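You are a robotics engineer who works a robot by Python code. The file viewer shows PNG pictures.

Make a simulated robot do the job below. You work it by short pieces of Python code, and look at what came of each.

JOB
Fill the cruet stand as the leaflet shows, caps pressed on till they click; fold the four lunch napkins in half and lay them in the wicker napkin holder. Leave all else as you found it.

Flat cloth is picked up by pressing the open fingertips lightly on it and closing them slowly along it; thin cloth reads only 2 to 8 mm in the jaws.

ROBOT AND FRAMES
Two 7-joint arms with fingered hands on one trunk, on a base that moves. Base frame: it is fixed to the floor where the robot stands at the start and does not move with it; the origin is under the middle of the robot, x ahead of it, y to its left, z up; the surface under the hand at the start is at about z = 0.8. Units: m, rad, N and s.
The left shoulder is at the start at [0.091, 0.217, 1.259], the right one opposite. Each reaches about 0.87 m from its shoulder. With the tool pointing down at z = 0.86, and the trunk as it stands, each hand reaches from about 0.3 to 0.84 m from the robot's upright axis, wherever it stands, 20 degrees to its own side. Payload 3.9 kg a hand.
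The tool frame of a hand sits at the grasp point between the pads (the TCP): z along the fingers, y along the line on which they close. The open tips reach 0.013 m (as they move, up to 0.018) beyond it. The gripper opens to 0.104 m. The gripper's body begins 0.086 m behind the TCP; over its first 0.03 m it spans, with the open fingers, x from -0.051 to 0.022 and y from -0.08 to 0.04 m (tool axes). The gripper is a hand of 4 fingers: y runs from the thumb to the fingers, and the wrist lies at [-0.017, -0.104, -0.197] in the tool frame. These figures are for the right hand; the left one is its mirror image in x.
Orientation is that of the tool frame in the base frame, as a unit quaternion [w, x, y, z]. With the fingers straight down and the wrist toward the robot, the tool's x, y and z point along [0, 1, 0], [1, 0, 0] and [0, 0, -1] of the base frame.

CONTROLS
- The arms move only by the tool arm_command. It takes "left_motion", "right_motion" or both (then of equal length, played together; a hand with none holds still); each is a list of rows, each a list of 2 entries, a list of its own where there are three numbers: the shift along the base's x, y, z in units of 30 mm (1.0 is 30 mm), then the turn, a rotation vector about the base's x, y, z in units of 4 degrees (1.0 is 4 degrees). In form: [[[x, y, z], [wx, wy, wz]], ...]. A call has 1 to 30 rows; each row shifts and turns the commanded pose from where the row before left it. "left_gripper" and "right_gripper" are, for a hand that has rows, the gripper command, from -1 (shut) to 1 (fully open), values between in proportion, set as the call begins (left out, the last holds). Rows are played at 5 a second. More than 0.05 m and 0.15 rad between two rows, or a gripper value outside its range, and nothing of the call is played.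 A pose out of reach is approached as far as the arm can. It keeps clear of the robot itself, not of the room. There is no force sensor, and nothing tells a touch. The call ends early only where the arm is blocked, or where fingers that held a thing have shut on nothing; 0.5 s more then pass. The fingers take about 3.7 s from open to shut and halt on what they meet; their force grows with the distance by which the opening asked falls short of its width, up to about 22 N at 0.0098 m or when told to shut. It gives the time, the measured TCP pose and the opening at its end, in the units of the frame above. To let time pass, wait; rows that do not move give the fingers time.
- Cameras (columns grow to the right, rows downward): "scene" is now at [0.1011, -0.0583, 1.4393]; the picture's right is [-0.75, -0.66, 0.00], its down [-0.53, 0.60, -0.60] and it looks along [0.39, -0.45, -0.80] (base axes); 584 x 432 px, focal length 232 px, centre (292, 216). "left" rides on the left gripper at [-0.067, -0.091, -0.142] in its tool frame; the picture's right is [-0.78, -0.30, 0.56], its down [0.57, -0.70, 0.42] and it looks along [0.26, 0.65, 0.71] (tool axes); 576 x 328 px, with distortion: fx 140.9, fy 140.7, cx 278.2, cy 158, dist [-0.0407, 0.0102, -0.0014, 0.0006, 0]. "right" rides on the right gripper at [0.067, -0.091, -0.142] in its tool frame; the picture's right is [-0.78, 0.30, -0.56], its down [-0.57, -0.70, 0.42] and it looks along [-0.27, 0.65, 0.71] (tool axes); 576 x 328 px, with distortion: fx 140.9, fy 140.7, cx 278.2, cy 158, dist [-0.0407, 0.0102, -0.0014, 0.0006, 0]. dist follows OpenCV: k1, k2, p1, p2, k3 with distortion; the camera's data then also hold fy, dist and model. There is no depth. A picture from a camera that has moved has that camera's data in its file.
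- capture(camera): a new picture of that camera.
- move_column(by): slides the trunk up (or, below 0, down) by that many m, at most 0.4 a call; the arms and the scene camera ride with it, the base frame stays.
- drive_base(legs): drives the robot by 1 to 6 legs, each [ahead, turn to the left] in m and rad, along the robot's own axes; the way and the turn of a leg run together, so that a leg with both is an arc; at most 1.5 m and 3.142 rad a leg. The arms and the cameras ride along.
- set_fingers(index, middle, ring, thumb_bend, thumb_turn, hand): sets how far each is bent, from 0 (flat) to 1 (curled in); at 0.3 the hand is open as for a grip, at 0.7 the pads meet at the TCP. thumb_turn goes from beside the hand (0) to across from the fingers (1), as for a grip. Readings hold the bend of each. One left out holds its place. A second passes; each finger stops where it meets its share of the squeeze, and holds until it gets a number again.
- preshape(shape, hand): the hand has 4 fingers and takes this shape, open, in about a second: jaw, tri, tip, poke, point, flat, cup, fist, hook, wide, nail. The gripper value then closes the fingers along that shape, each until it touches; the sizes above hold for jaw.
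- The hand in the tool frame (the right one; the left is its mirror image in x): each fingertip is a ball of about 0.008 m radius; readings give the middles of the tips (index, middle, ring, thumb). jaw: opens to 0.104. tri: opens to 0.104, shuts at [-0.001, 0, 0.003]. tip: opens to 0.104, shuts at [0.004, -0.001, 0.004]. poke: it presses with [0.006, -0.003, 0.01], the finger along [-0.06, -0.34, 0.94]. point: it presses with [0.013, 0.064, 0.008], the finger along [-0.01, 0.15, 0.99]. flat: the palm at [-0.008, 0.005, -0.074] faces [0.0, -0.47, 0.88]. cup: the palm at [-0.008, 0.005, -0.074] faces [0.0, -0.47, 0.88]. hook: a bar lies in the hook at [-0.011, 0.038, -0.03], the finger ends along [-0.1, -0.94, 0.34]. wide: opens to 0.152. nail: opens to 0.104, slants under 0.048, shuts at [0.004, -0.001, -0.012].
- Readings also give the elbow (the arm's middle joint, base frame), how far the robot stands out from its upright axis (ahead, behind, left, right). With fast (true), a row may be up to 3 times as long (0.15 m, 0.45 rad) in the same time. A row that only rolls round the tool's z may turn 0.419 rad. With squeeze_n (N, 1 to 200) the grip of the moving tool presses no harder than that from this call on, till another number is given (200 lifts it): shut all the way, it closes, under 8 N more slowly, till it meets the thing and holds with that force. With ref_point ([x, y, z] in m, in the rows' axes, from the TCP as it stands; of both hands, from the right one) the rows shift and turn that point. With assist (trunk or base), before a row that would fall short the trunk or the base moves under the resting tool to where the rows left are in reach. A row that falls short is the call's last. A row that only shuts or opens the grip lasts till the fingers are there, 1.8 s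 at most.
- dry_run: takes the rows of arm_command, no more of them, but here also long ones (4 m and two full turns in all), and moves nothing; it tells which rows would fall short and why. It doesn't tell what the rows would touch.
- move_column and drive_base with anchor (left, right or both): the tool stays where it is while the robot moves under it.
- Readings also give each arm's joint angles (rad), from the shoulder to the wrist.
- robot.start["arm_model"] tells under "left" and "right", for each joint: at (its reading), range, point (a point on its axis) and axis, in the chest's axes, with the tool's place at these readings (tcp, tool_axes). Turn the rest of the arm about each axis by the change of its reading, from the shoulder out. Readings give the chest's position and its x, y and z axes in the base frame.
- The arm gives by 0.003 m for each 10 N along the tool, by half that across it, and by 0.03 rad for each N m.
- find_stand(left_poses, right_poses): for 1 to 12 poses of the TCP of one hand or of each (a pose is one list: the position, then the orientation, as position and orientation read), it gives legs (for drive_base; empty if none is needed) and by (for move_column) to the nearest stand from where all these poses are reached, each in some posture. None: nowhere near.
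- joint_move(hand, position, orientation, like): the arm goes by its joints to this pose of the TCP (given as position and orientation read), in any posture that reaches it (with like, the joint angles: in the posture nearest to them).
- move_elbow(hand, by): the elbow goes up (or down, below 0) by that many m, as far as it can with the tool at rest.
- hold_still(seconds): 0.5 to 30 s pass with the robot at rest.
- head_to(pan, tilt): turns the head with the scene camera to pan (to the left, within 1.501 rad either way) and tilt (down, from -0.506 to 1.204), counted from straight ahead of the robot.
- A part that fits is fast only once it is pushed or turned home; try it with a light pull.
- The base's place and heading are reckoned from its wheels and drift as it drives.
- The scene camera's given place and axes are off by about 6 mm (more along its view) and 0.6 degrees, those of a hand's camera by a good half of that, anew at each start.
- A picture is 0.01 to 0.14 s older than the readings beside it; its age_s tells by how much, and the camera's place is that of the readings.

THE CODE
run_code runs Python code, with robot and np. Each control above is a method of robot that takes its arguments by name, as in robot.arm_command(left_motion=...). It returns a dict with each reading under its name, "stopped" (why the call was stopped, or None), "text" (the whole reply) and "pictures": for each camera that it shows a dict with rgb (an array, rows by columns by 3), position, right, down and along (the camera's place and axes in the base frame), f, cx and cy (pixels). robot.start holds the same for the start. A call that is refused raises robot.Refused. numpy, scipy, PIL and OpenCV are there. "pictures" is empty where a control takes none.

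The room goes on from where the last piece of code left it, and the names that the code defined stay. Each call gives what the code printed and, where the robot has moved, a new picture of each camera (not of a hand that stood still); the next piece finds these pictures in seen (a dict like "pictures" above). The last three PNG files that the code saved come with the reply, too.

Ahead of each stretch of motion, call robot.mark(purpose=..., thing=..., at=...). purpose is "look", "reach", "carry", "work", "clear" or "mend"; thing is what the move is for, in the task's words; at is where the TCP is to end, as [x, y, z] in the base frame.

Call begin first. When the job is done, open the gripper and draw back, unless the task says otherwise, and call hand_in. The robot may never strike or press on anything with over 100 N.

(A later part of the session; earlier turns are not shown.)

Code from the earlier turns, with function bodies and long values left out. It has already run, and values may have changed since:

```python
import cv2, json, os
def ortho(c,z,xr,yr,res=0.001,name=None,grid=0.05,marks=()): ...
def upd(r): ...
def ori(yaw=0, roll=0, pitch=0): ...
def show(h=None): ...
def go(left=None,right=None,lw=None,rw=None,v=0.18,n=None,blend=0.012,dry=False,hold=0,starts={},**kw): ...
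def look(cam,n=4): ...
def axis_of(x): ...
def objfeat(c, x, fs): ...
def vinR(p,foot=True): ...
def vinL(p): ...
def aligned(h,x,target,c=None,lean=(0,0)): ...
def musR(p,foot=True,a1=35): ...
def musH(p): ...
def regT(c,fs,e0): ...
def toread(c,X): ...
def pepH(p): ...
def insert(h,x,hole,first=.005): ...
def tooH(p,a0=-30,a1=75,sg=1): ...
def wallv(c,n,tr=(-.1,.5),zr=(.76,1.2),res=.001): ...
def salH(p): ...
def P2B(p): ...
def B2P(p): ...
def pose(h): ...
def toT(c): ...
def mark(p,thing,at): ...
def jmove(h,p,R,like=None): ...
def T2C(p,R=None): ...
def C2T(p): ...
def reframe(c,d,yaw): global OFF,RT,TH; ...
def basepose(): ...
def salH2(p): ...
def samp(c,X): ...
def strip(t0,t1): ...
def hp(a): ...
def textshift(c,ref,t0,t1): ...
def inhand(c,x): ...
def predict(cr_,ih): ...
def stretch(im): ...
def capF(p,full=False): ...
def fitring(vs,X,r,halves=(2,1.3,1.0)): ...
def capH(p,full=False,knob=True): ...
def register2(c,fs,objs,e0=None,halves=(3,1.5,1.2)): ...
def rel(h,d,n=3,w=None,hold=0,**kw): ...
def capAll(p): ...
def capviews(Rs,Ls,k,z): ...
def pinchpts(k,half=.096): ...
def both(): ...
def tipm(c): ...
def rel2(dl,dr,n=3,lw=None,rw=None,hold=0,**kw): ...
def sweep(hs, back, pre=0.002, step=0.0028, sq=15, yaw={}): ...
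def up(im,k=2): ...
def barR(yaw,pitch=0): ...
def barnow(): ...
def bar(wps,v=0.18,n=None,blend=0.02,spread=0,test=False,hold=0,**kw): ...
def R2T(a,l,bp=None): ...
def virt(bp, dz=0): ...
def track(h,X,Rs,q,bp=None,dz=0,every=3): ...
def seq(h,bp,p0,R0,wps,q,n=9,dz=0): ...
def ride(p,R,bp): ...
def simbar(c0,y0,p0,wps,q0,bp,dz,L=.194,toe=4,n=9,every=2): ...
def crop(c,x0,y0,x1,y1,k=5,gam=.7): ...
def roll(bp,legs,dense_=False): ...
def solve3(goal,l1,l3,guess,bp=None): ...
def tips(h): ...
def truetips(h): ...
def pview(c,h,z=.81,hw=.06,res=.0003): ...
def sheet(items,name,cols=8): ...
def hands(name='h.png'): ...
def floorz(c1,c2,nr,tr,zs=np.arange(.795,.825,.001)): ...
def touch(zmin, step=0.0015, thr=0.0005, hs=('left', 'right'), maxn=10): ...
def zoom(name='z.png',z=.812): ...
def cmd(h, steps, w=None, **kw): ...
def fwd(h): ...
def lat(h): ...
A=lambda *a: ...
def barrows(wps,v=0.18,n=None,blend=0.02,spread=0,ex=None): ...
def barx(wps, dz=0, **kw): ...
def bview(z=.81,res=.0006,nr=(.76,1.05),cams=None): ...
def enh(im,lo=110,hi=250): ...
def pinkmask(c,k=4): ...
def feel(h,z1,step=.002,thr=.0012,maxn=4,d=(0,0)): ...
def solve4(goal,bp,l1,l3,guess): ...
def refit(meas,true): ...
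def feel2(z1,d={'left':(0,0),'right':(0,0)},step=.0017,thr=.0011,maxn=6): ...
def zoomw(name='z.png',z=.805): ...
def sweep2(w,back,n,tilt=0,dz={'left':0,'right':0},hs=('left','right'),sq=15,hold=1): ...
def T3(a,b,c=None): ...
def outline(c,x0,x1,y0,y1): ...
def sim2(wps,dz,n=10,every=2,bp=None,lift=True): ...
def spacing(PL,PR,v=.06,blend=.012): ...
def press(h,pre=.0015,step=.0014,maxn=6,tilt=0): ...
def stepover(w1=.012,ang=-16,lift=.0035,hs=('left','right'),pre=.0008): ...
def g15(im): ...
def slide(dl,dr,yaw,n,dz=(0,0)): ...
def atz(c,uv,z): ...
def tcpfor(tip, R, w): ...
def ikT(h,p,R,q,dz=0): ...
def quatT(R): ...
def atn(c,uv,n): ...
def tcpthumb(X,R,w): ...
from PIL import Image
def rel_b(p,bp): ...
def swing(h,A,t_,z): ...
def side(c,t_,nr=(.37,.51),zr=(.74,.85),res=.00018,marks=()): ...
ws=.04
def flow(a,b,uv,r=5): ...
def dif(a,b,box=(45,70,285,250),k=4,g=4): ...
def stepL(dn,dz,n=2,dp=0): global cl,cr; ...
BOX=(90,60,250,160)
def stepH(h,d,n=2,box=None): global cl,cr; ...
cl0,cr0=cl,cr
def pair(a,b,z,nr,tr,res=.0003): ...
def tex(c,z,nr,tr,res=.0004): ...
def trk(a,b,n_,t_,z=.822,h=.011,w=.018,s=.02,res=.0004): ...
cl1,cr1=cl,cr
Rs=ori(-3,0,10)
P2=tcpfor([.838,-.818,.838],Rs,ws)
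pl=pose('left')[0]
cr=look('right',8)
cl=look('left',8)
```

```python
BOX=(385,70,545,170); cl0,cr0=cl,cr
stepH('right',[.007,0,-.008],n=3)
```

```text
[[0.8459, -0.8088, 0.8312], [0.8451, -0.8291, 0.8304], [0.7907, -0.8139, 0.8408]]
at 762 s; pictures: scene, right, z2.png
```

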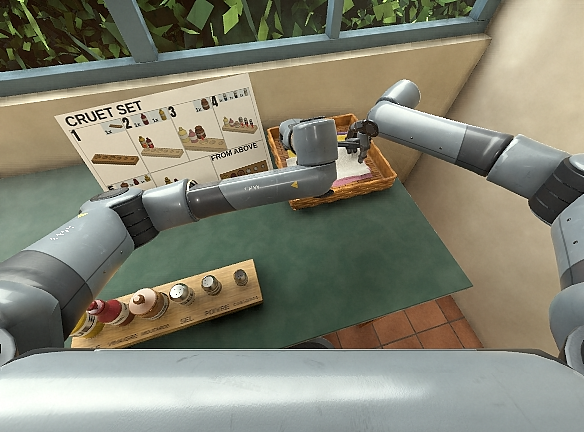

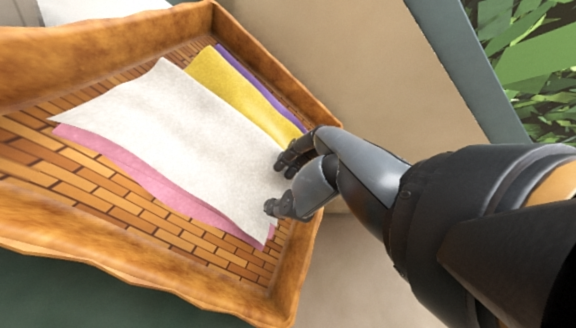

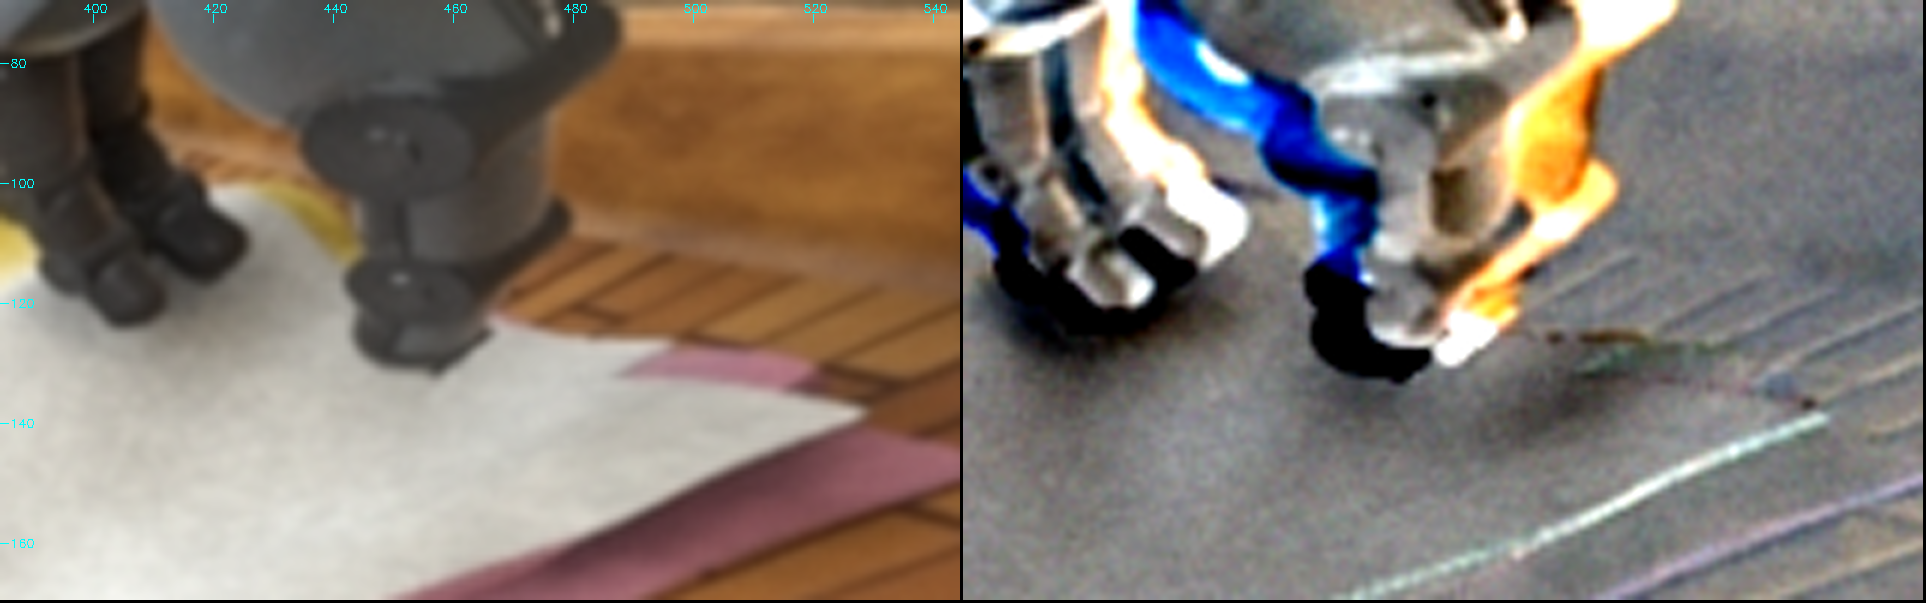

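```python
BOX=(375,70,535,170)
stepH('right',[.004,0,-.004],n=2)
```

```text
[[0.8498, -0.81, 0.8267], [0.849, -0.8302, 0.8259], [0.7946, -0.8151, 0.8363]]
at 763 s; pictures: scene, right, z2.png
```

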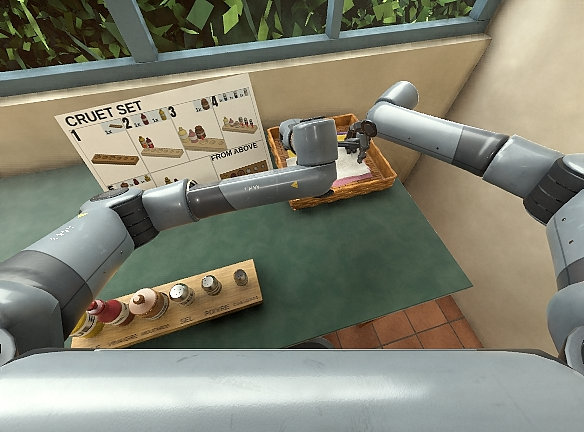

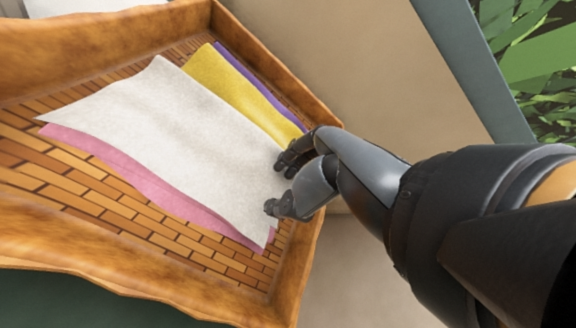

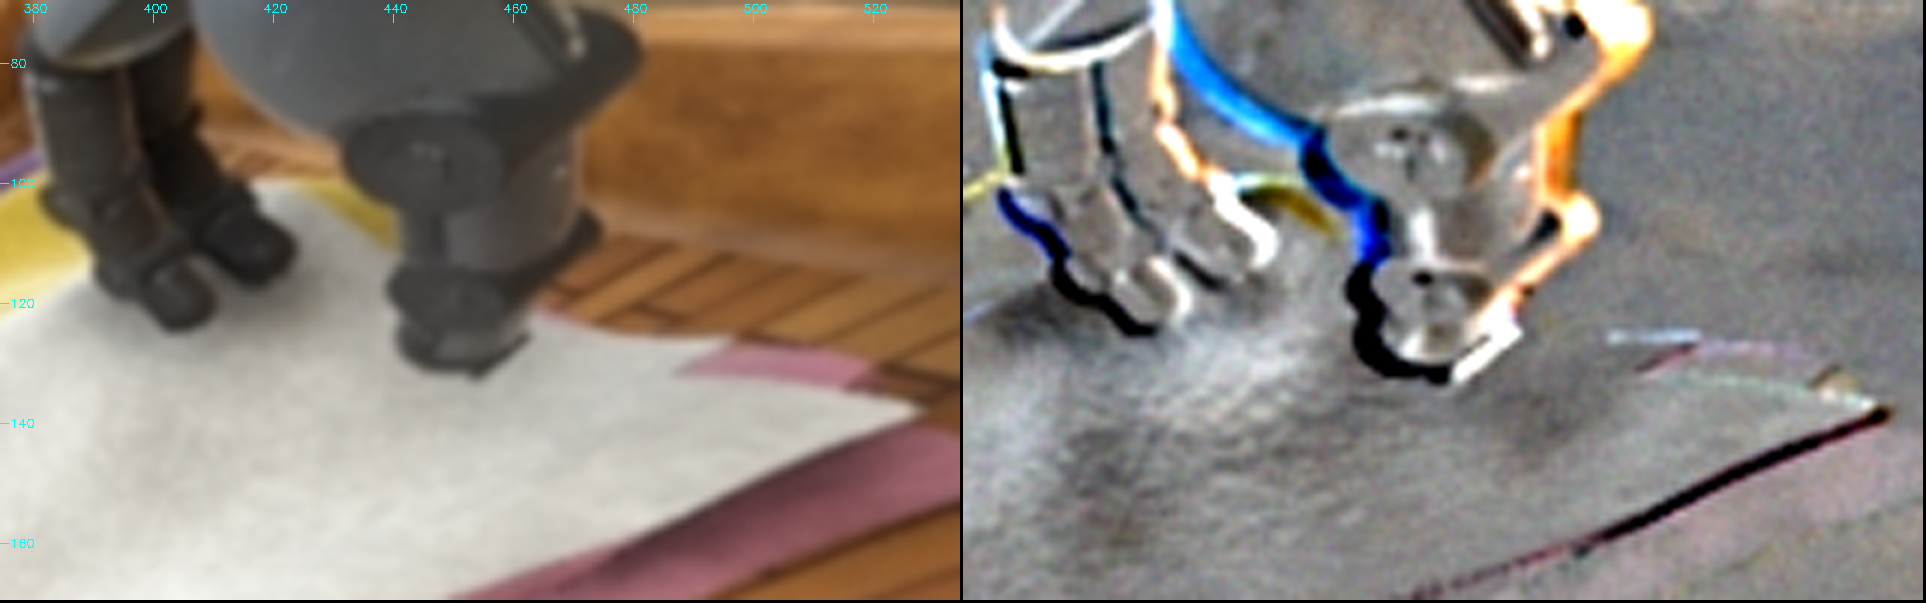

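```python
stepH('right',[.008,-.001,.0015],n=3)
sheet([ortho(c,.822,(.72,.94),(-.90,-.57),.0005,grid=.02) for c in (cl0,cr0,cl,cr)],'o.png',2)
```

```text
[[0.8581, -0.8111, 0.8289], [0.8572, -0.8314, 0.8281], [0.8029, -0.8161, 0.8385]]
at 764 s; pictures: scene, right, z2.png, o.png
```

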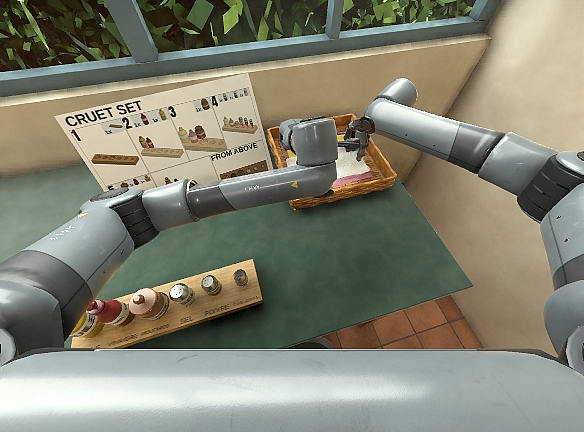

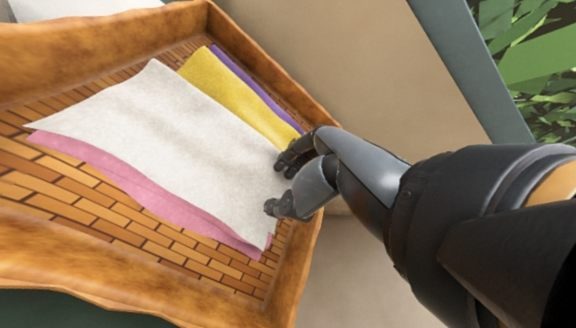

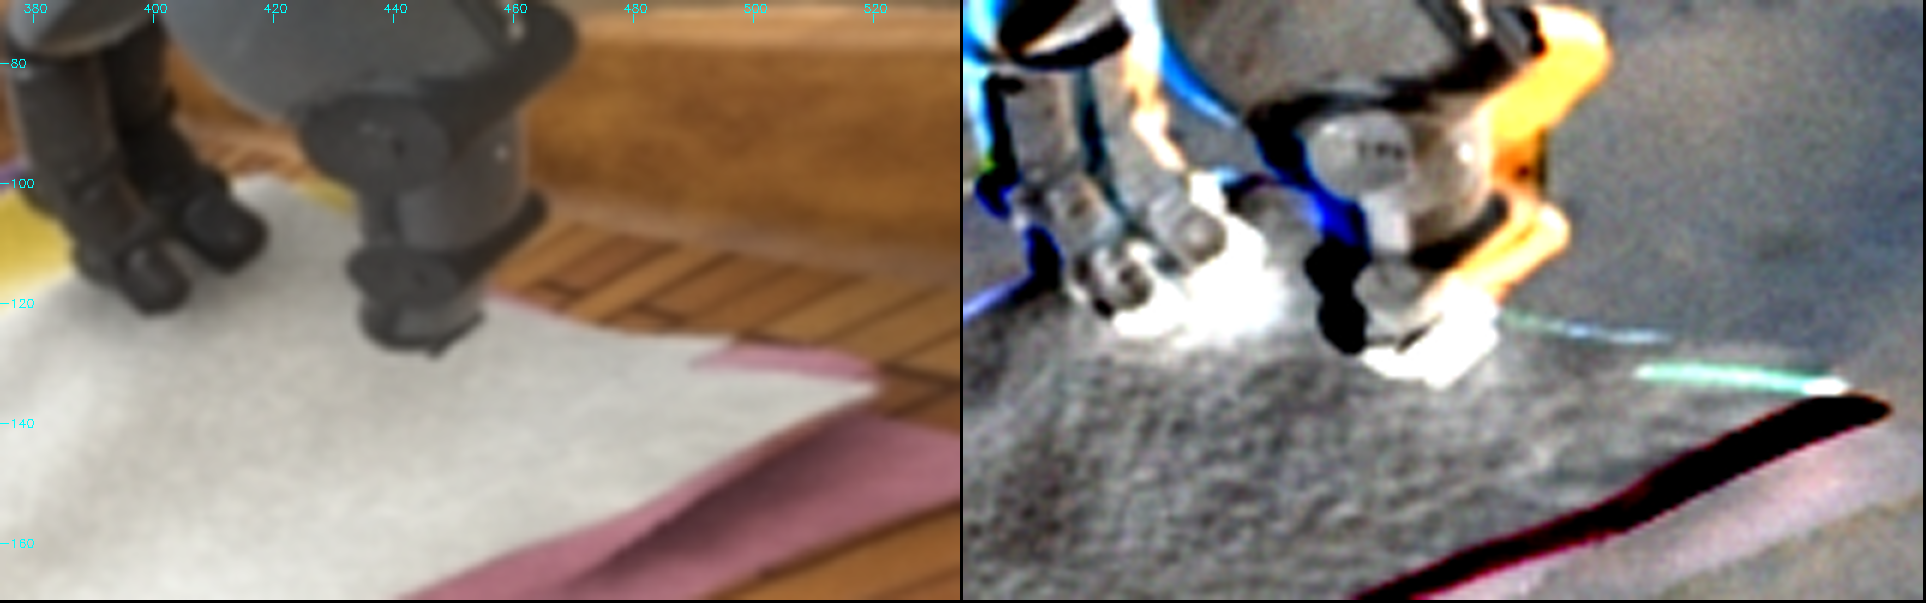

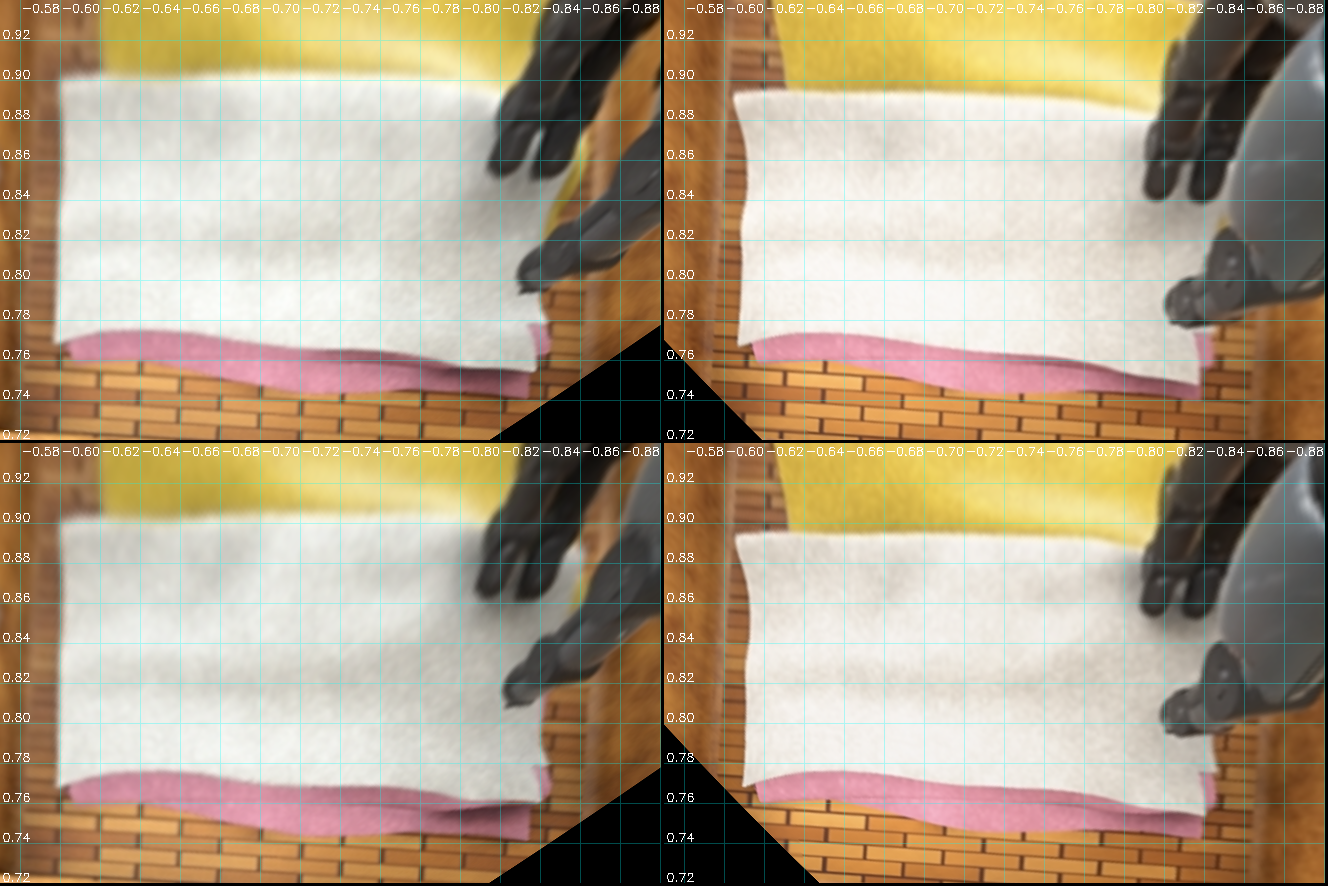

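```python
stepH('right',[.010,-.001,.0008],n=4)
sheet([ortho(c,.822,(.72,.94),(-.90,-.57),.0004,grid=.02) for c in (cl,cr)],'o.png',2)
```

```text
[[0.8673, -0.8113, 0.8293], [0.8665, -0.8316, 0.8285], [0.8122, -0.8164, 0.8389]]
at 765 s; pictures: scene, right, z2.png, o.png
```

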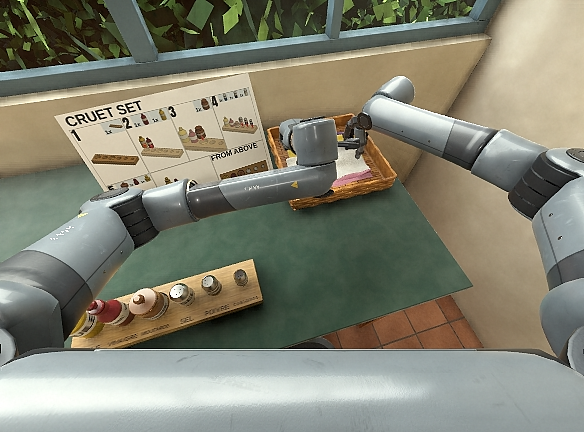

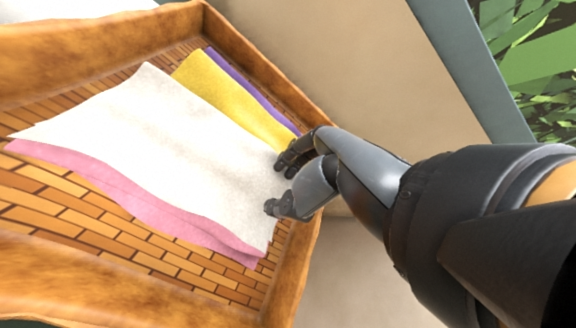

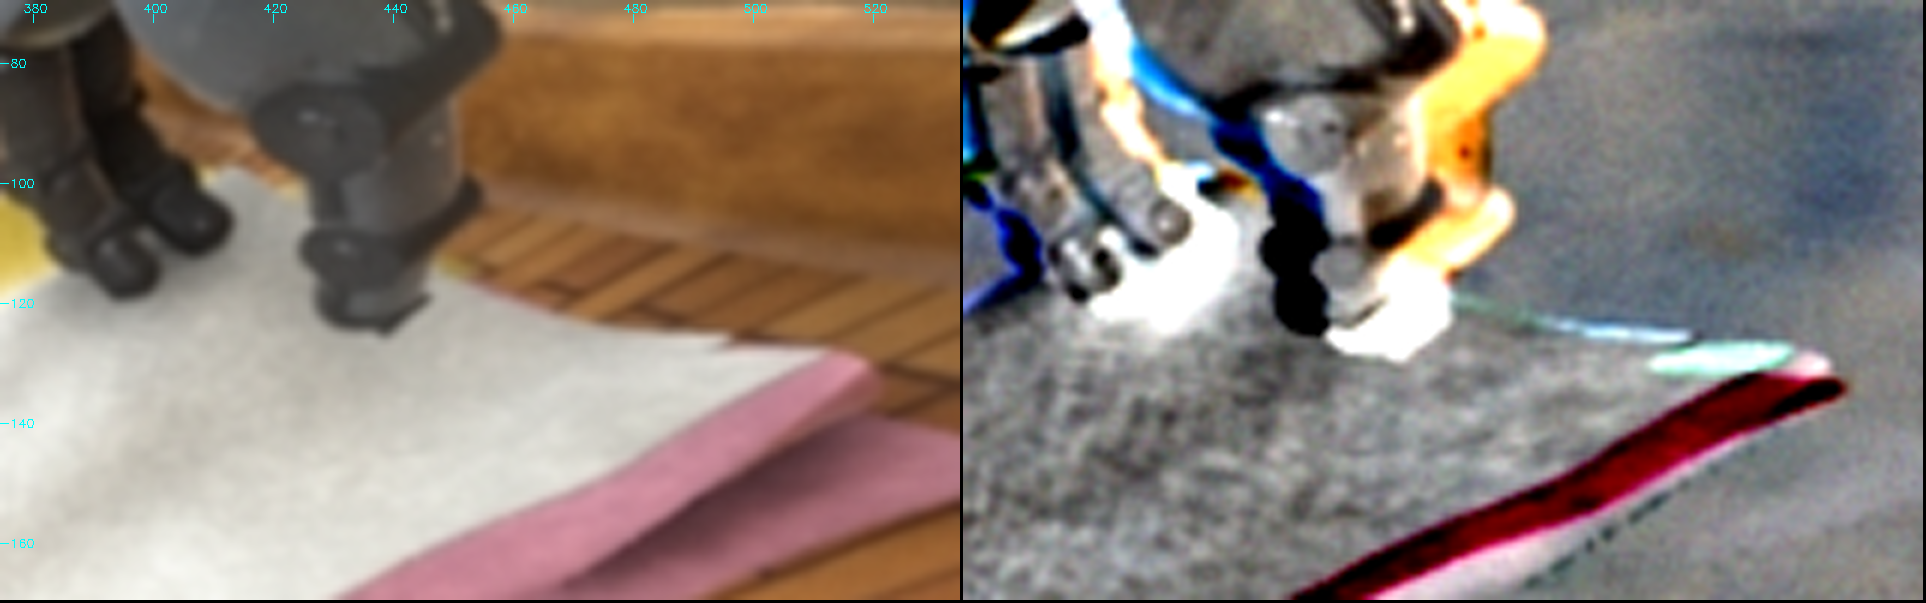

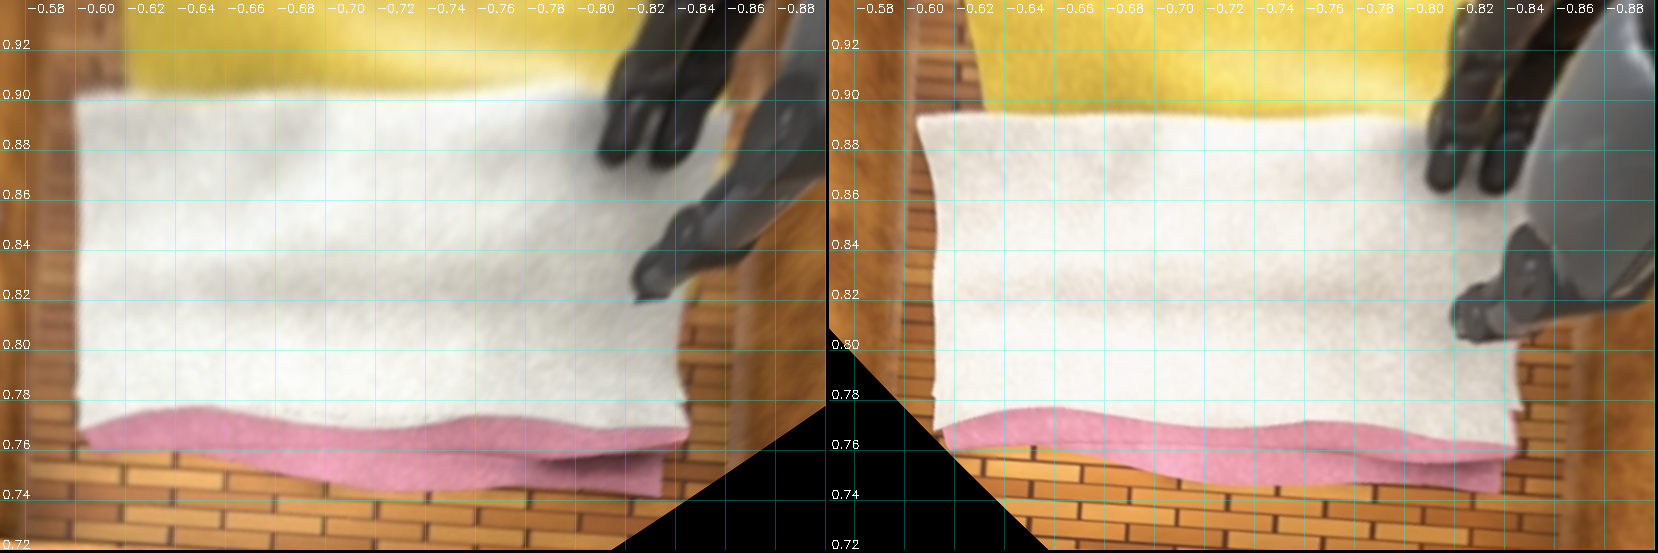

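```python
pr=pose('right')[0]; pl=pose('left')[0]
mark('clear','white napkin',[.74,-.72,.97])
rel('right',[0,0,.03],n=3)
pr=pose('right')[0]
WL=[([.76,-.575,.975],ori(-3,0,-15))]; WR=[(pr+[-.005,0,.035],ori(-3,0,4)),([.74,-.85,.975],ori(-3,0,-15))]
go(left=WL,right=WR,lw=.104,rw=.104,v=.08,blend=.02,hold=2)
cs=look('scene',6); cl=look('left',8); cr=look('right',8); hands('h.png')
bview(.82,nr=(.70,1.04))
Image.fromarray(cs['rgb']).resize((1460,1080),Image.BICUBIC).save('s.png')
```

```text
left t 769.3 pos [ 0.7601 -0.5744  0.9749] rot [ -0.4 -15.2  -3. ] w 0.096 q [0.92, 0.48, -1.09, 2.0, 0.13, -1.89, 1.54]
right t 769.3 pos [ 0.7402 -0.8487  0.975 ] rot [ -0.3 -15.   -2.7] w 0.1016 q [0.77, 1.52, -0.96, 2.06, 0.85, -0.58, 0.85]
at 771 s; pictures: scene, right, left, h.png, o.png, s.png
```

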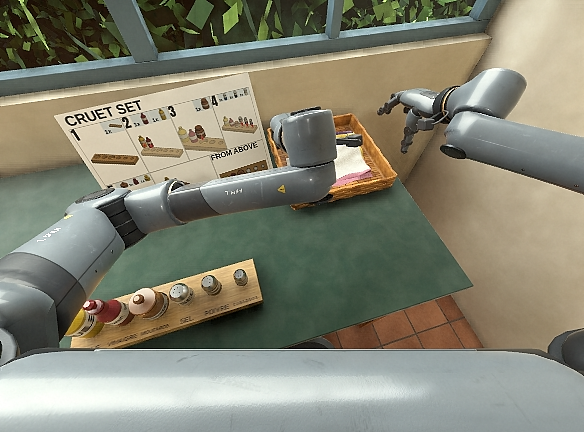

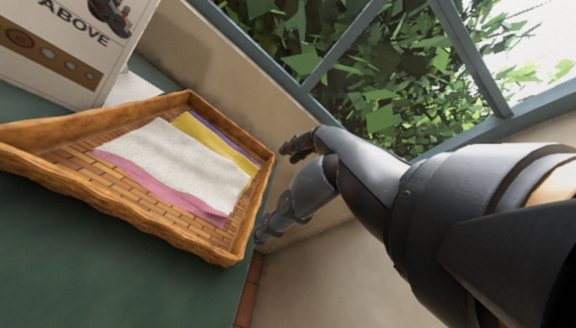

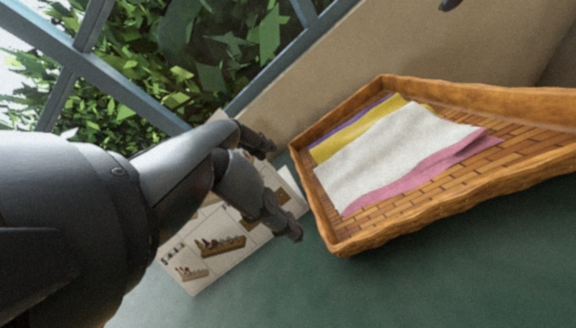

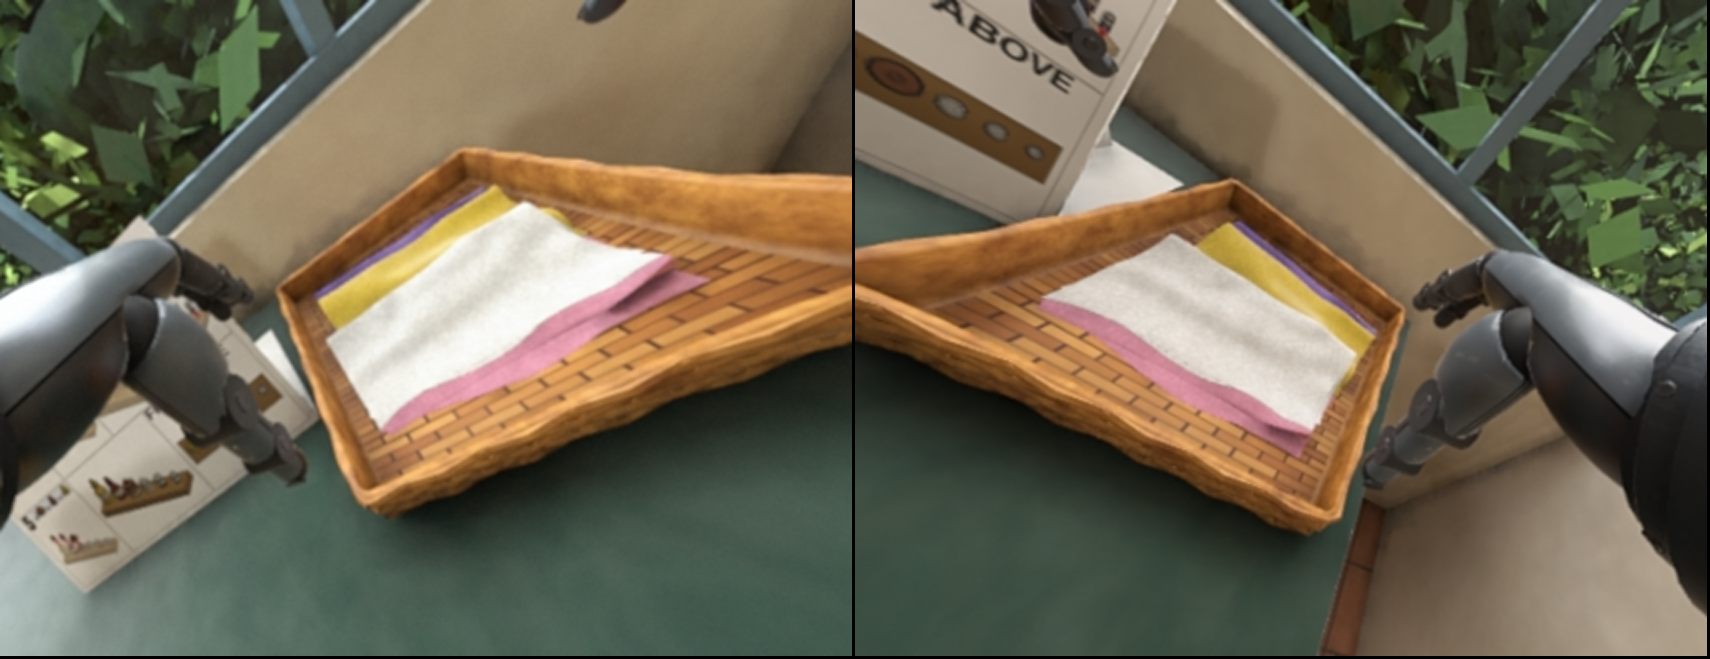

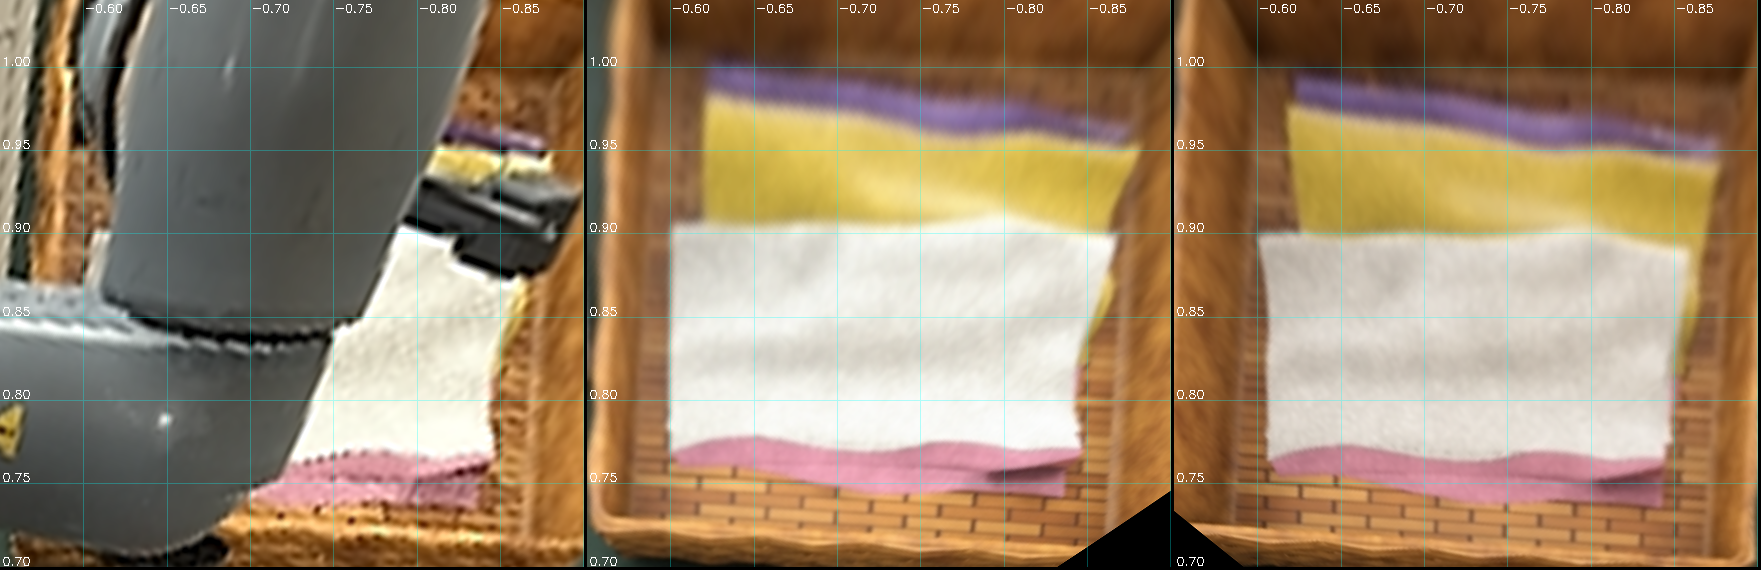

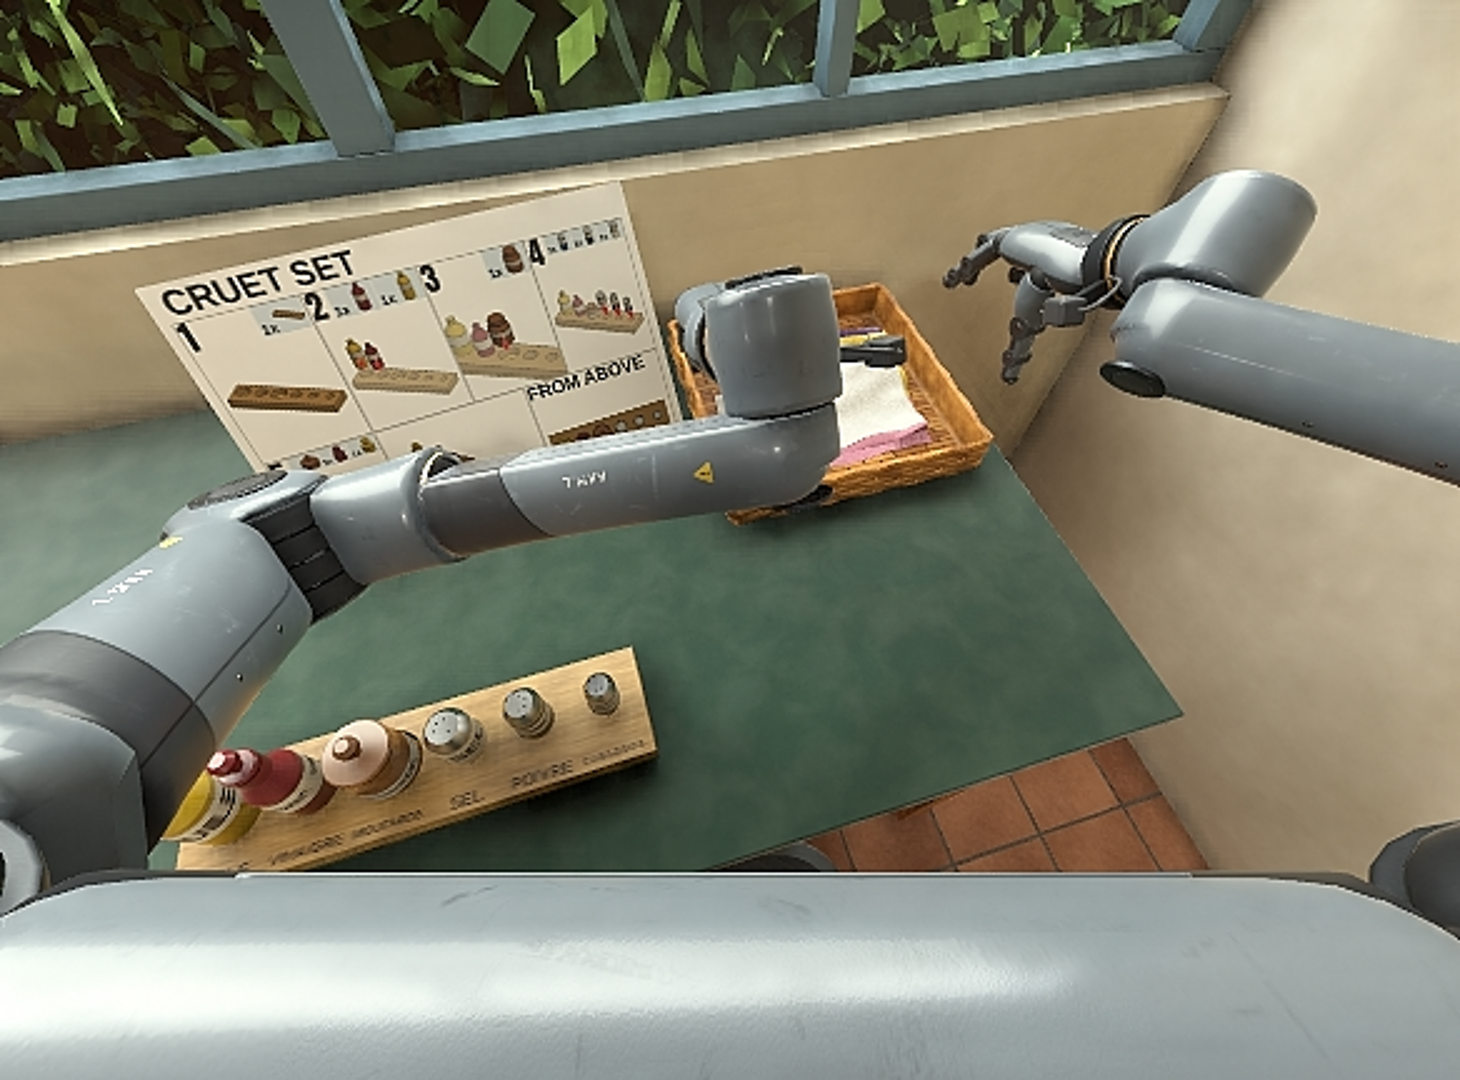

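```python
mark('clear','napkin holder',[.51,-.63,1.16])
r=upd(robot.move_column(by=.18)); print(r['stopped'])
r=upd(robot.drive_base(legs=[[-.25,0]])); print(r['stopped'],basepose()); show()
cs=look('scene',8); cl=look('left',8); cr=look('right',8)
Image.fromarray(cs['rgb']).resize((1460,1080),Image.BICUBIC).save('s.png')
sheet([up(cl['rgb']),up(cr['rgb'])],'h.png',1)
sheet([ortho(cs,.803,(.36,1.06),(-.95,.1),.0008,grid=.05)],'o.png',1)
```

```text
None
None [ 0.00887477 -0.30525764 -0.34645477]
left t 775.8 pos [ 0.5286 -0.4919  1.1529] rot [  0.2 -14.9  -3.2] w 0.096 q [0.92, 0.48, -1.09, 2.0, 0.13, -1.9, 1.54]
right t 775.8 pos [ 0.5083 -0.767   1.1526] rot [ -0.3 -14.8  -2.8] w 0.1016 q [0.77, 1.52, -0.97, 2.06, 0.84, -0.58, 0.85]
at 778 s; pictures: scene, right, left, s.png, h.png, o.png
```

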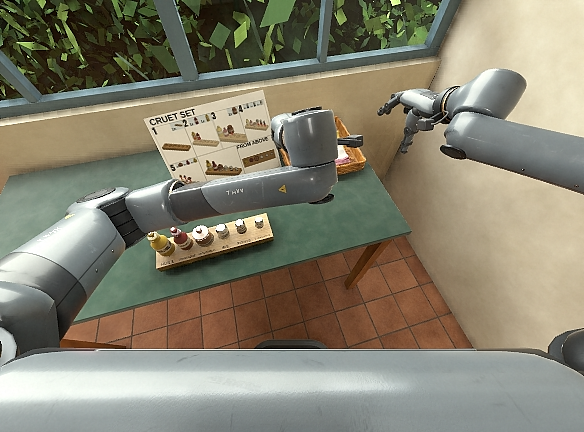

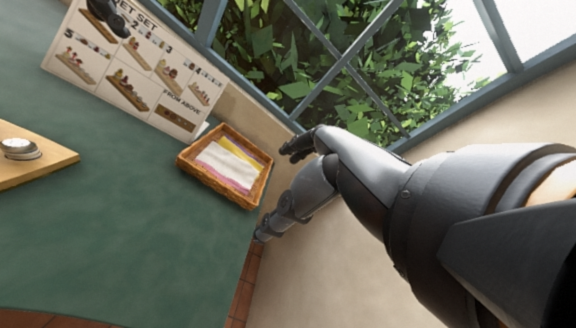

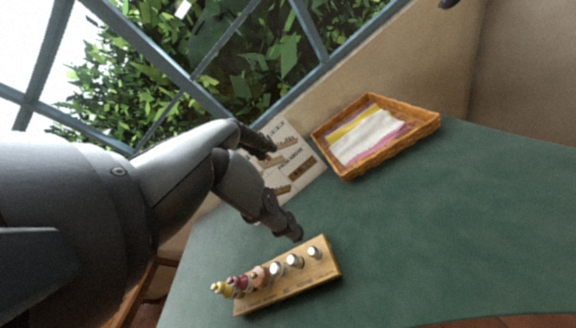

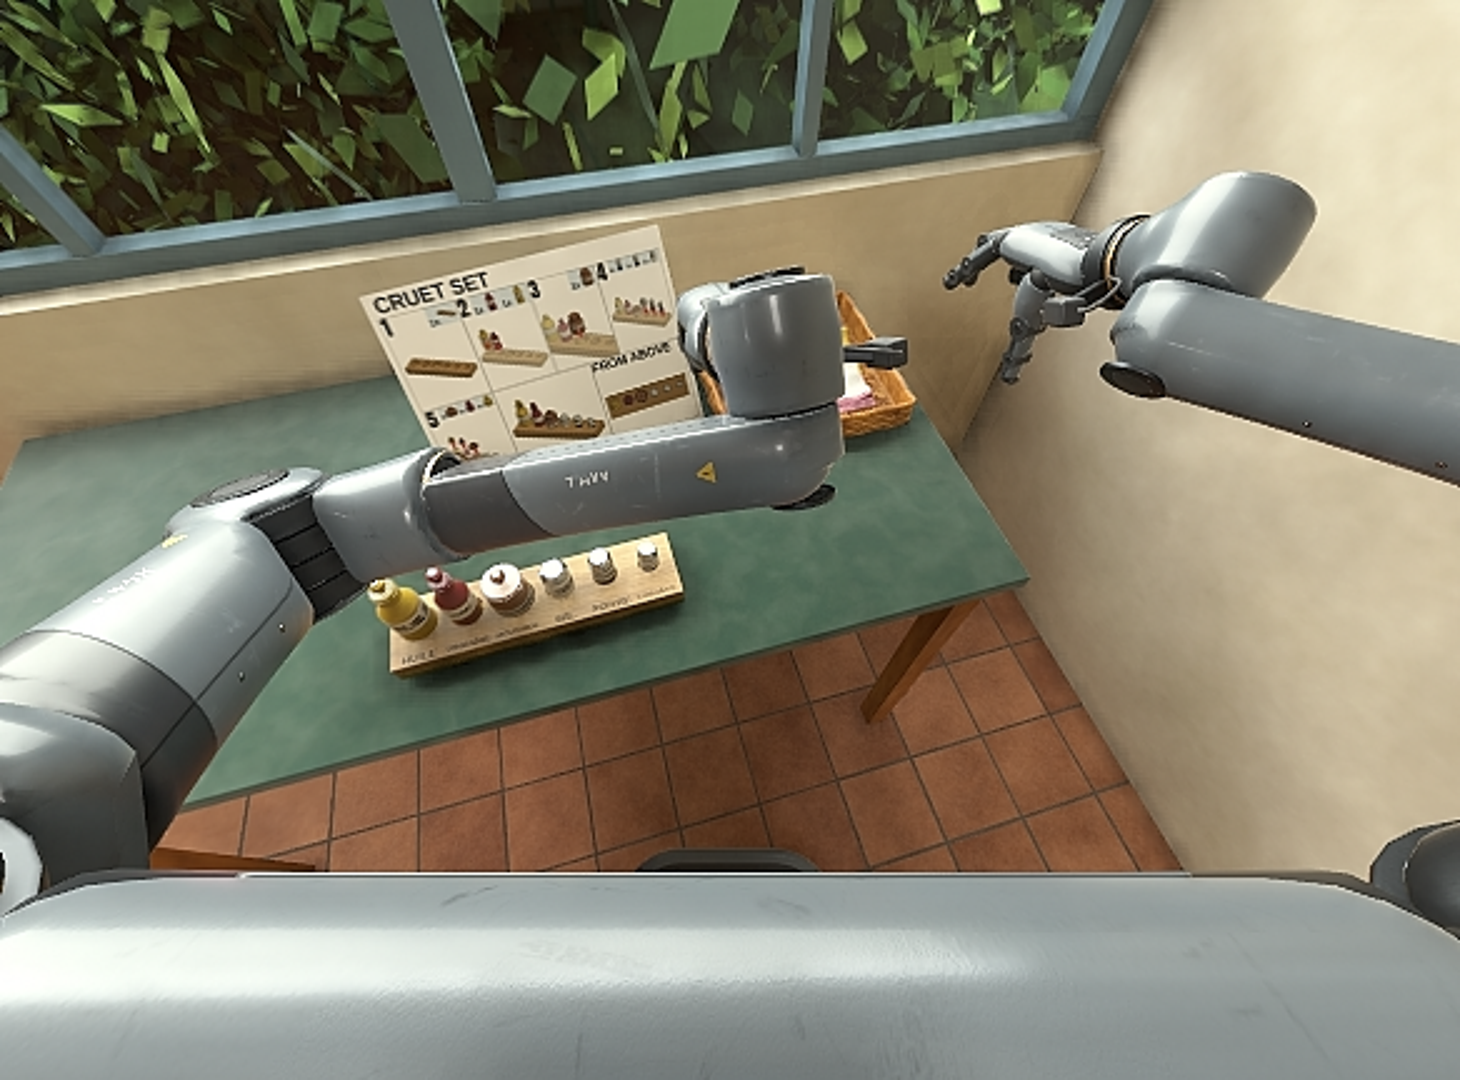

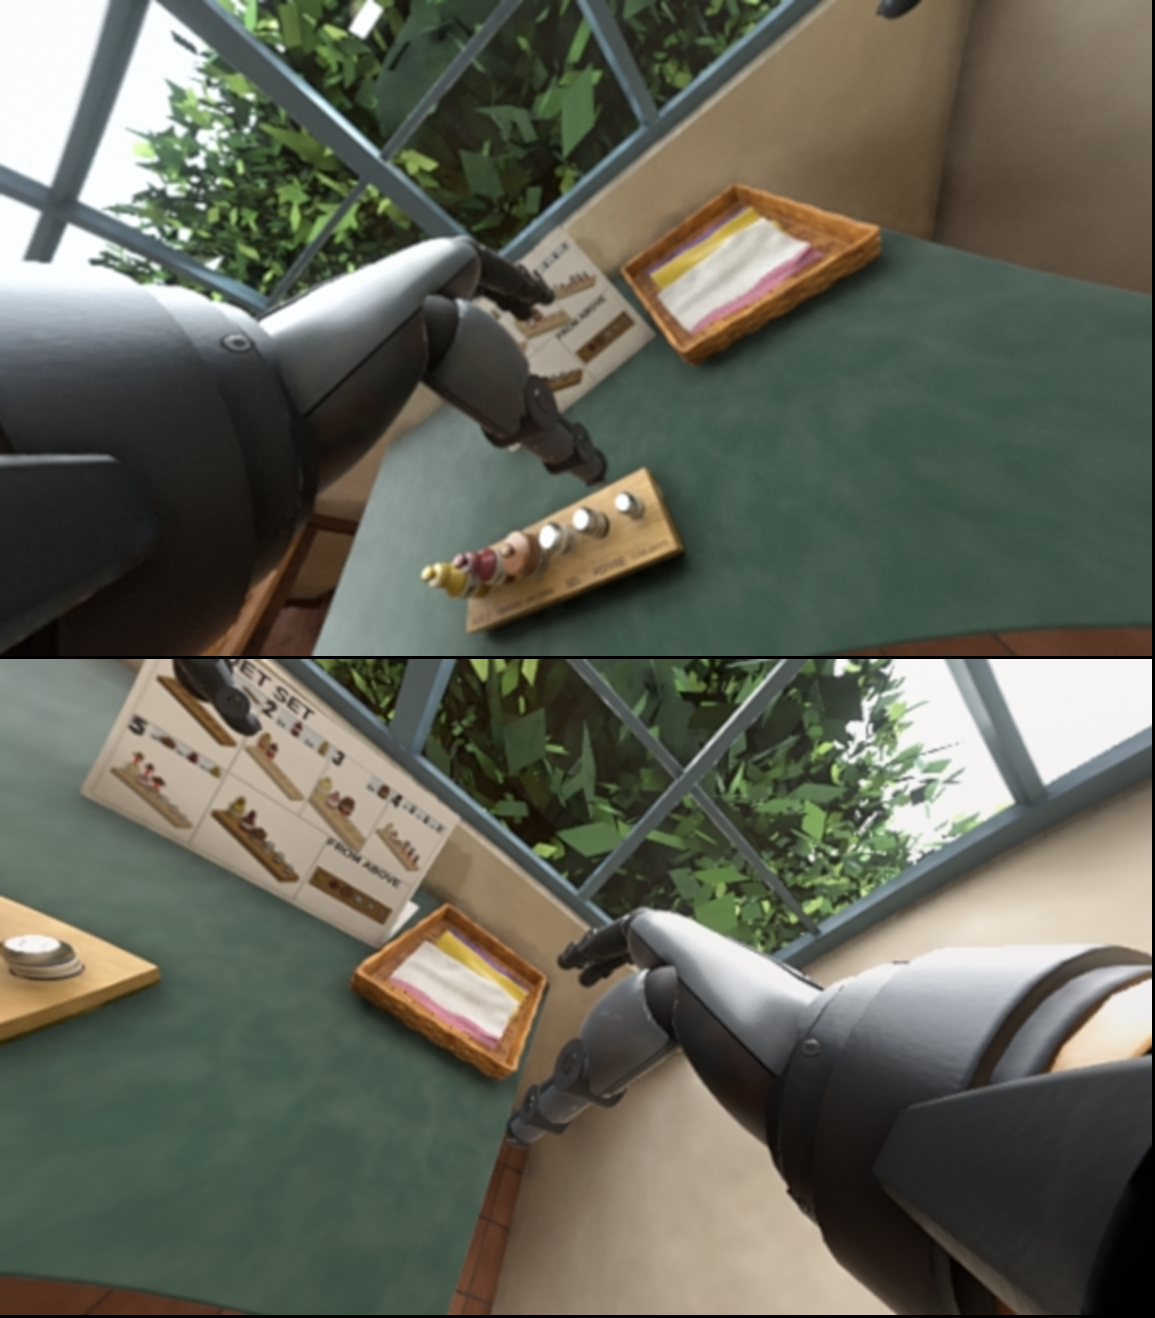

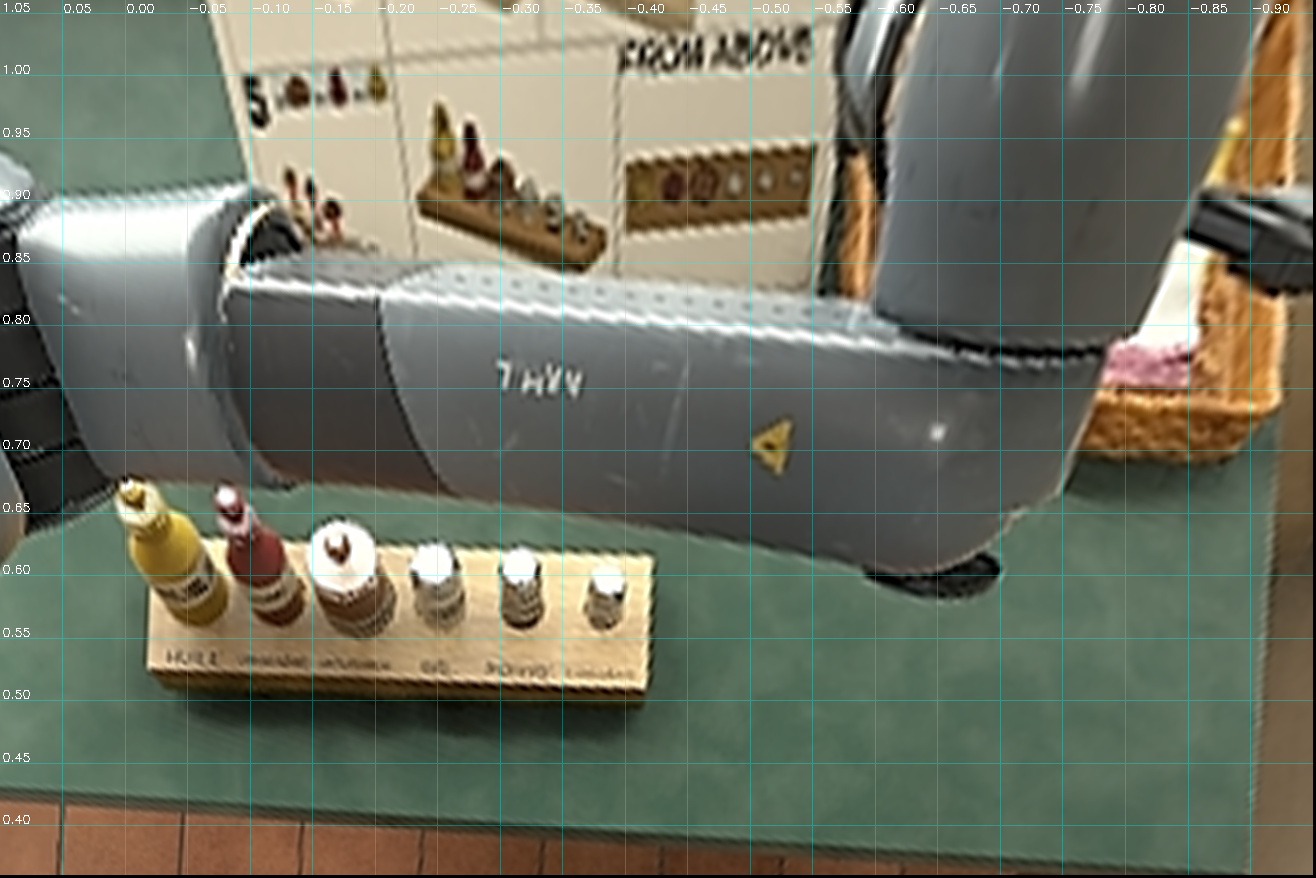

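Request:
hand_in()

```text
Handed in.
```

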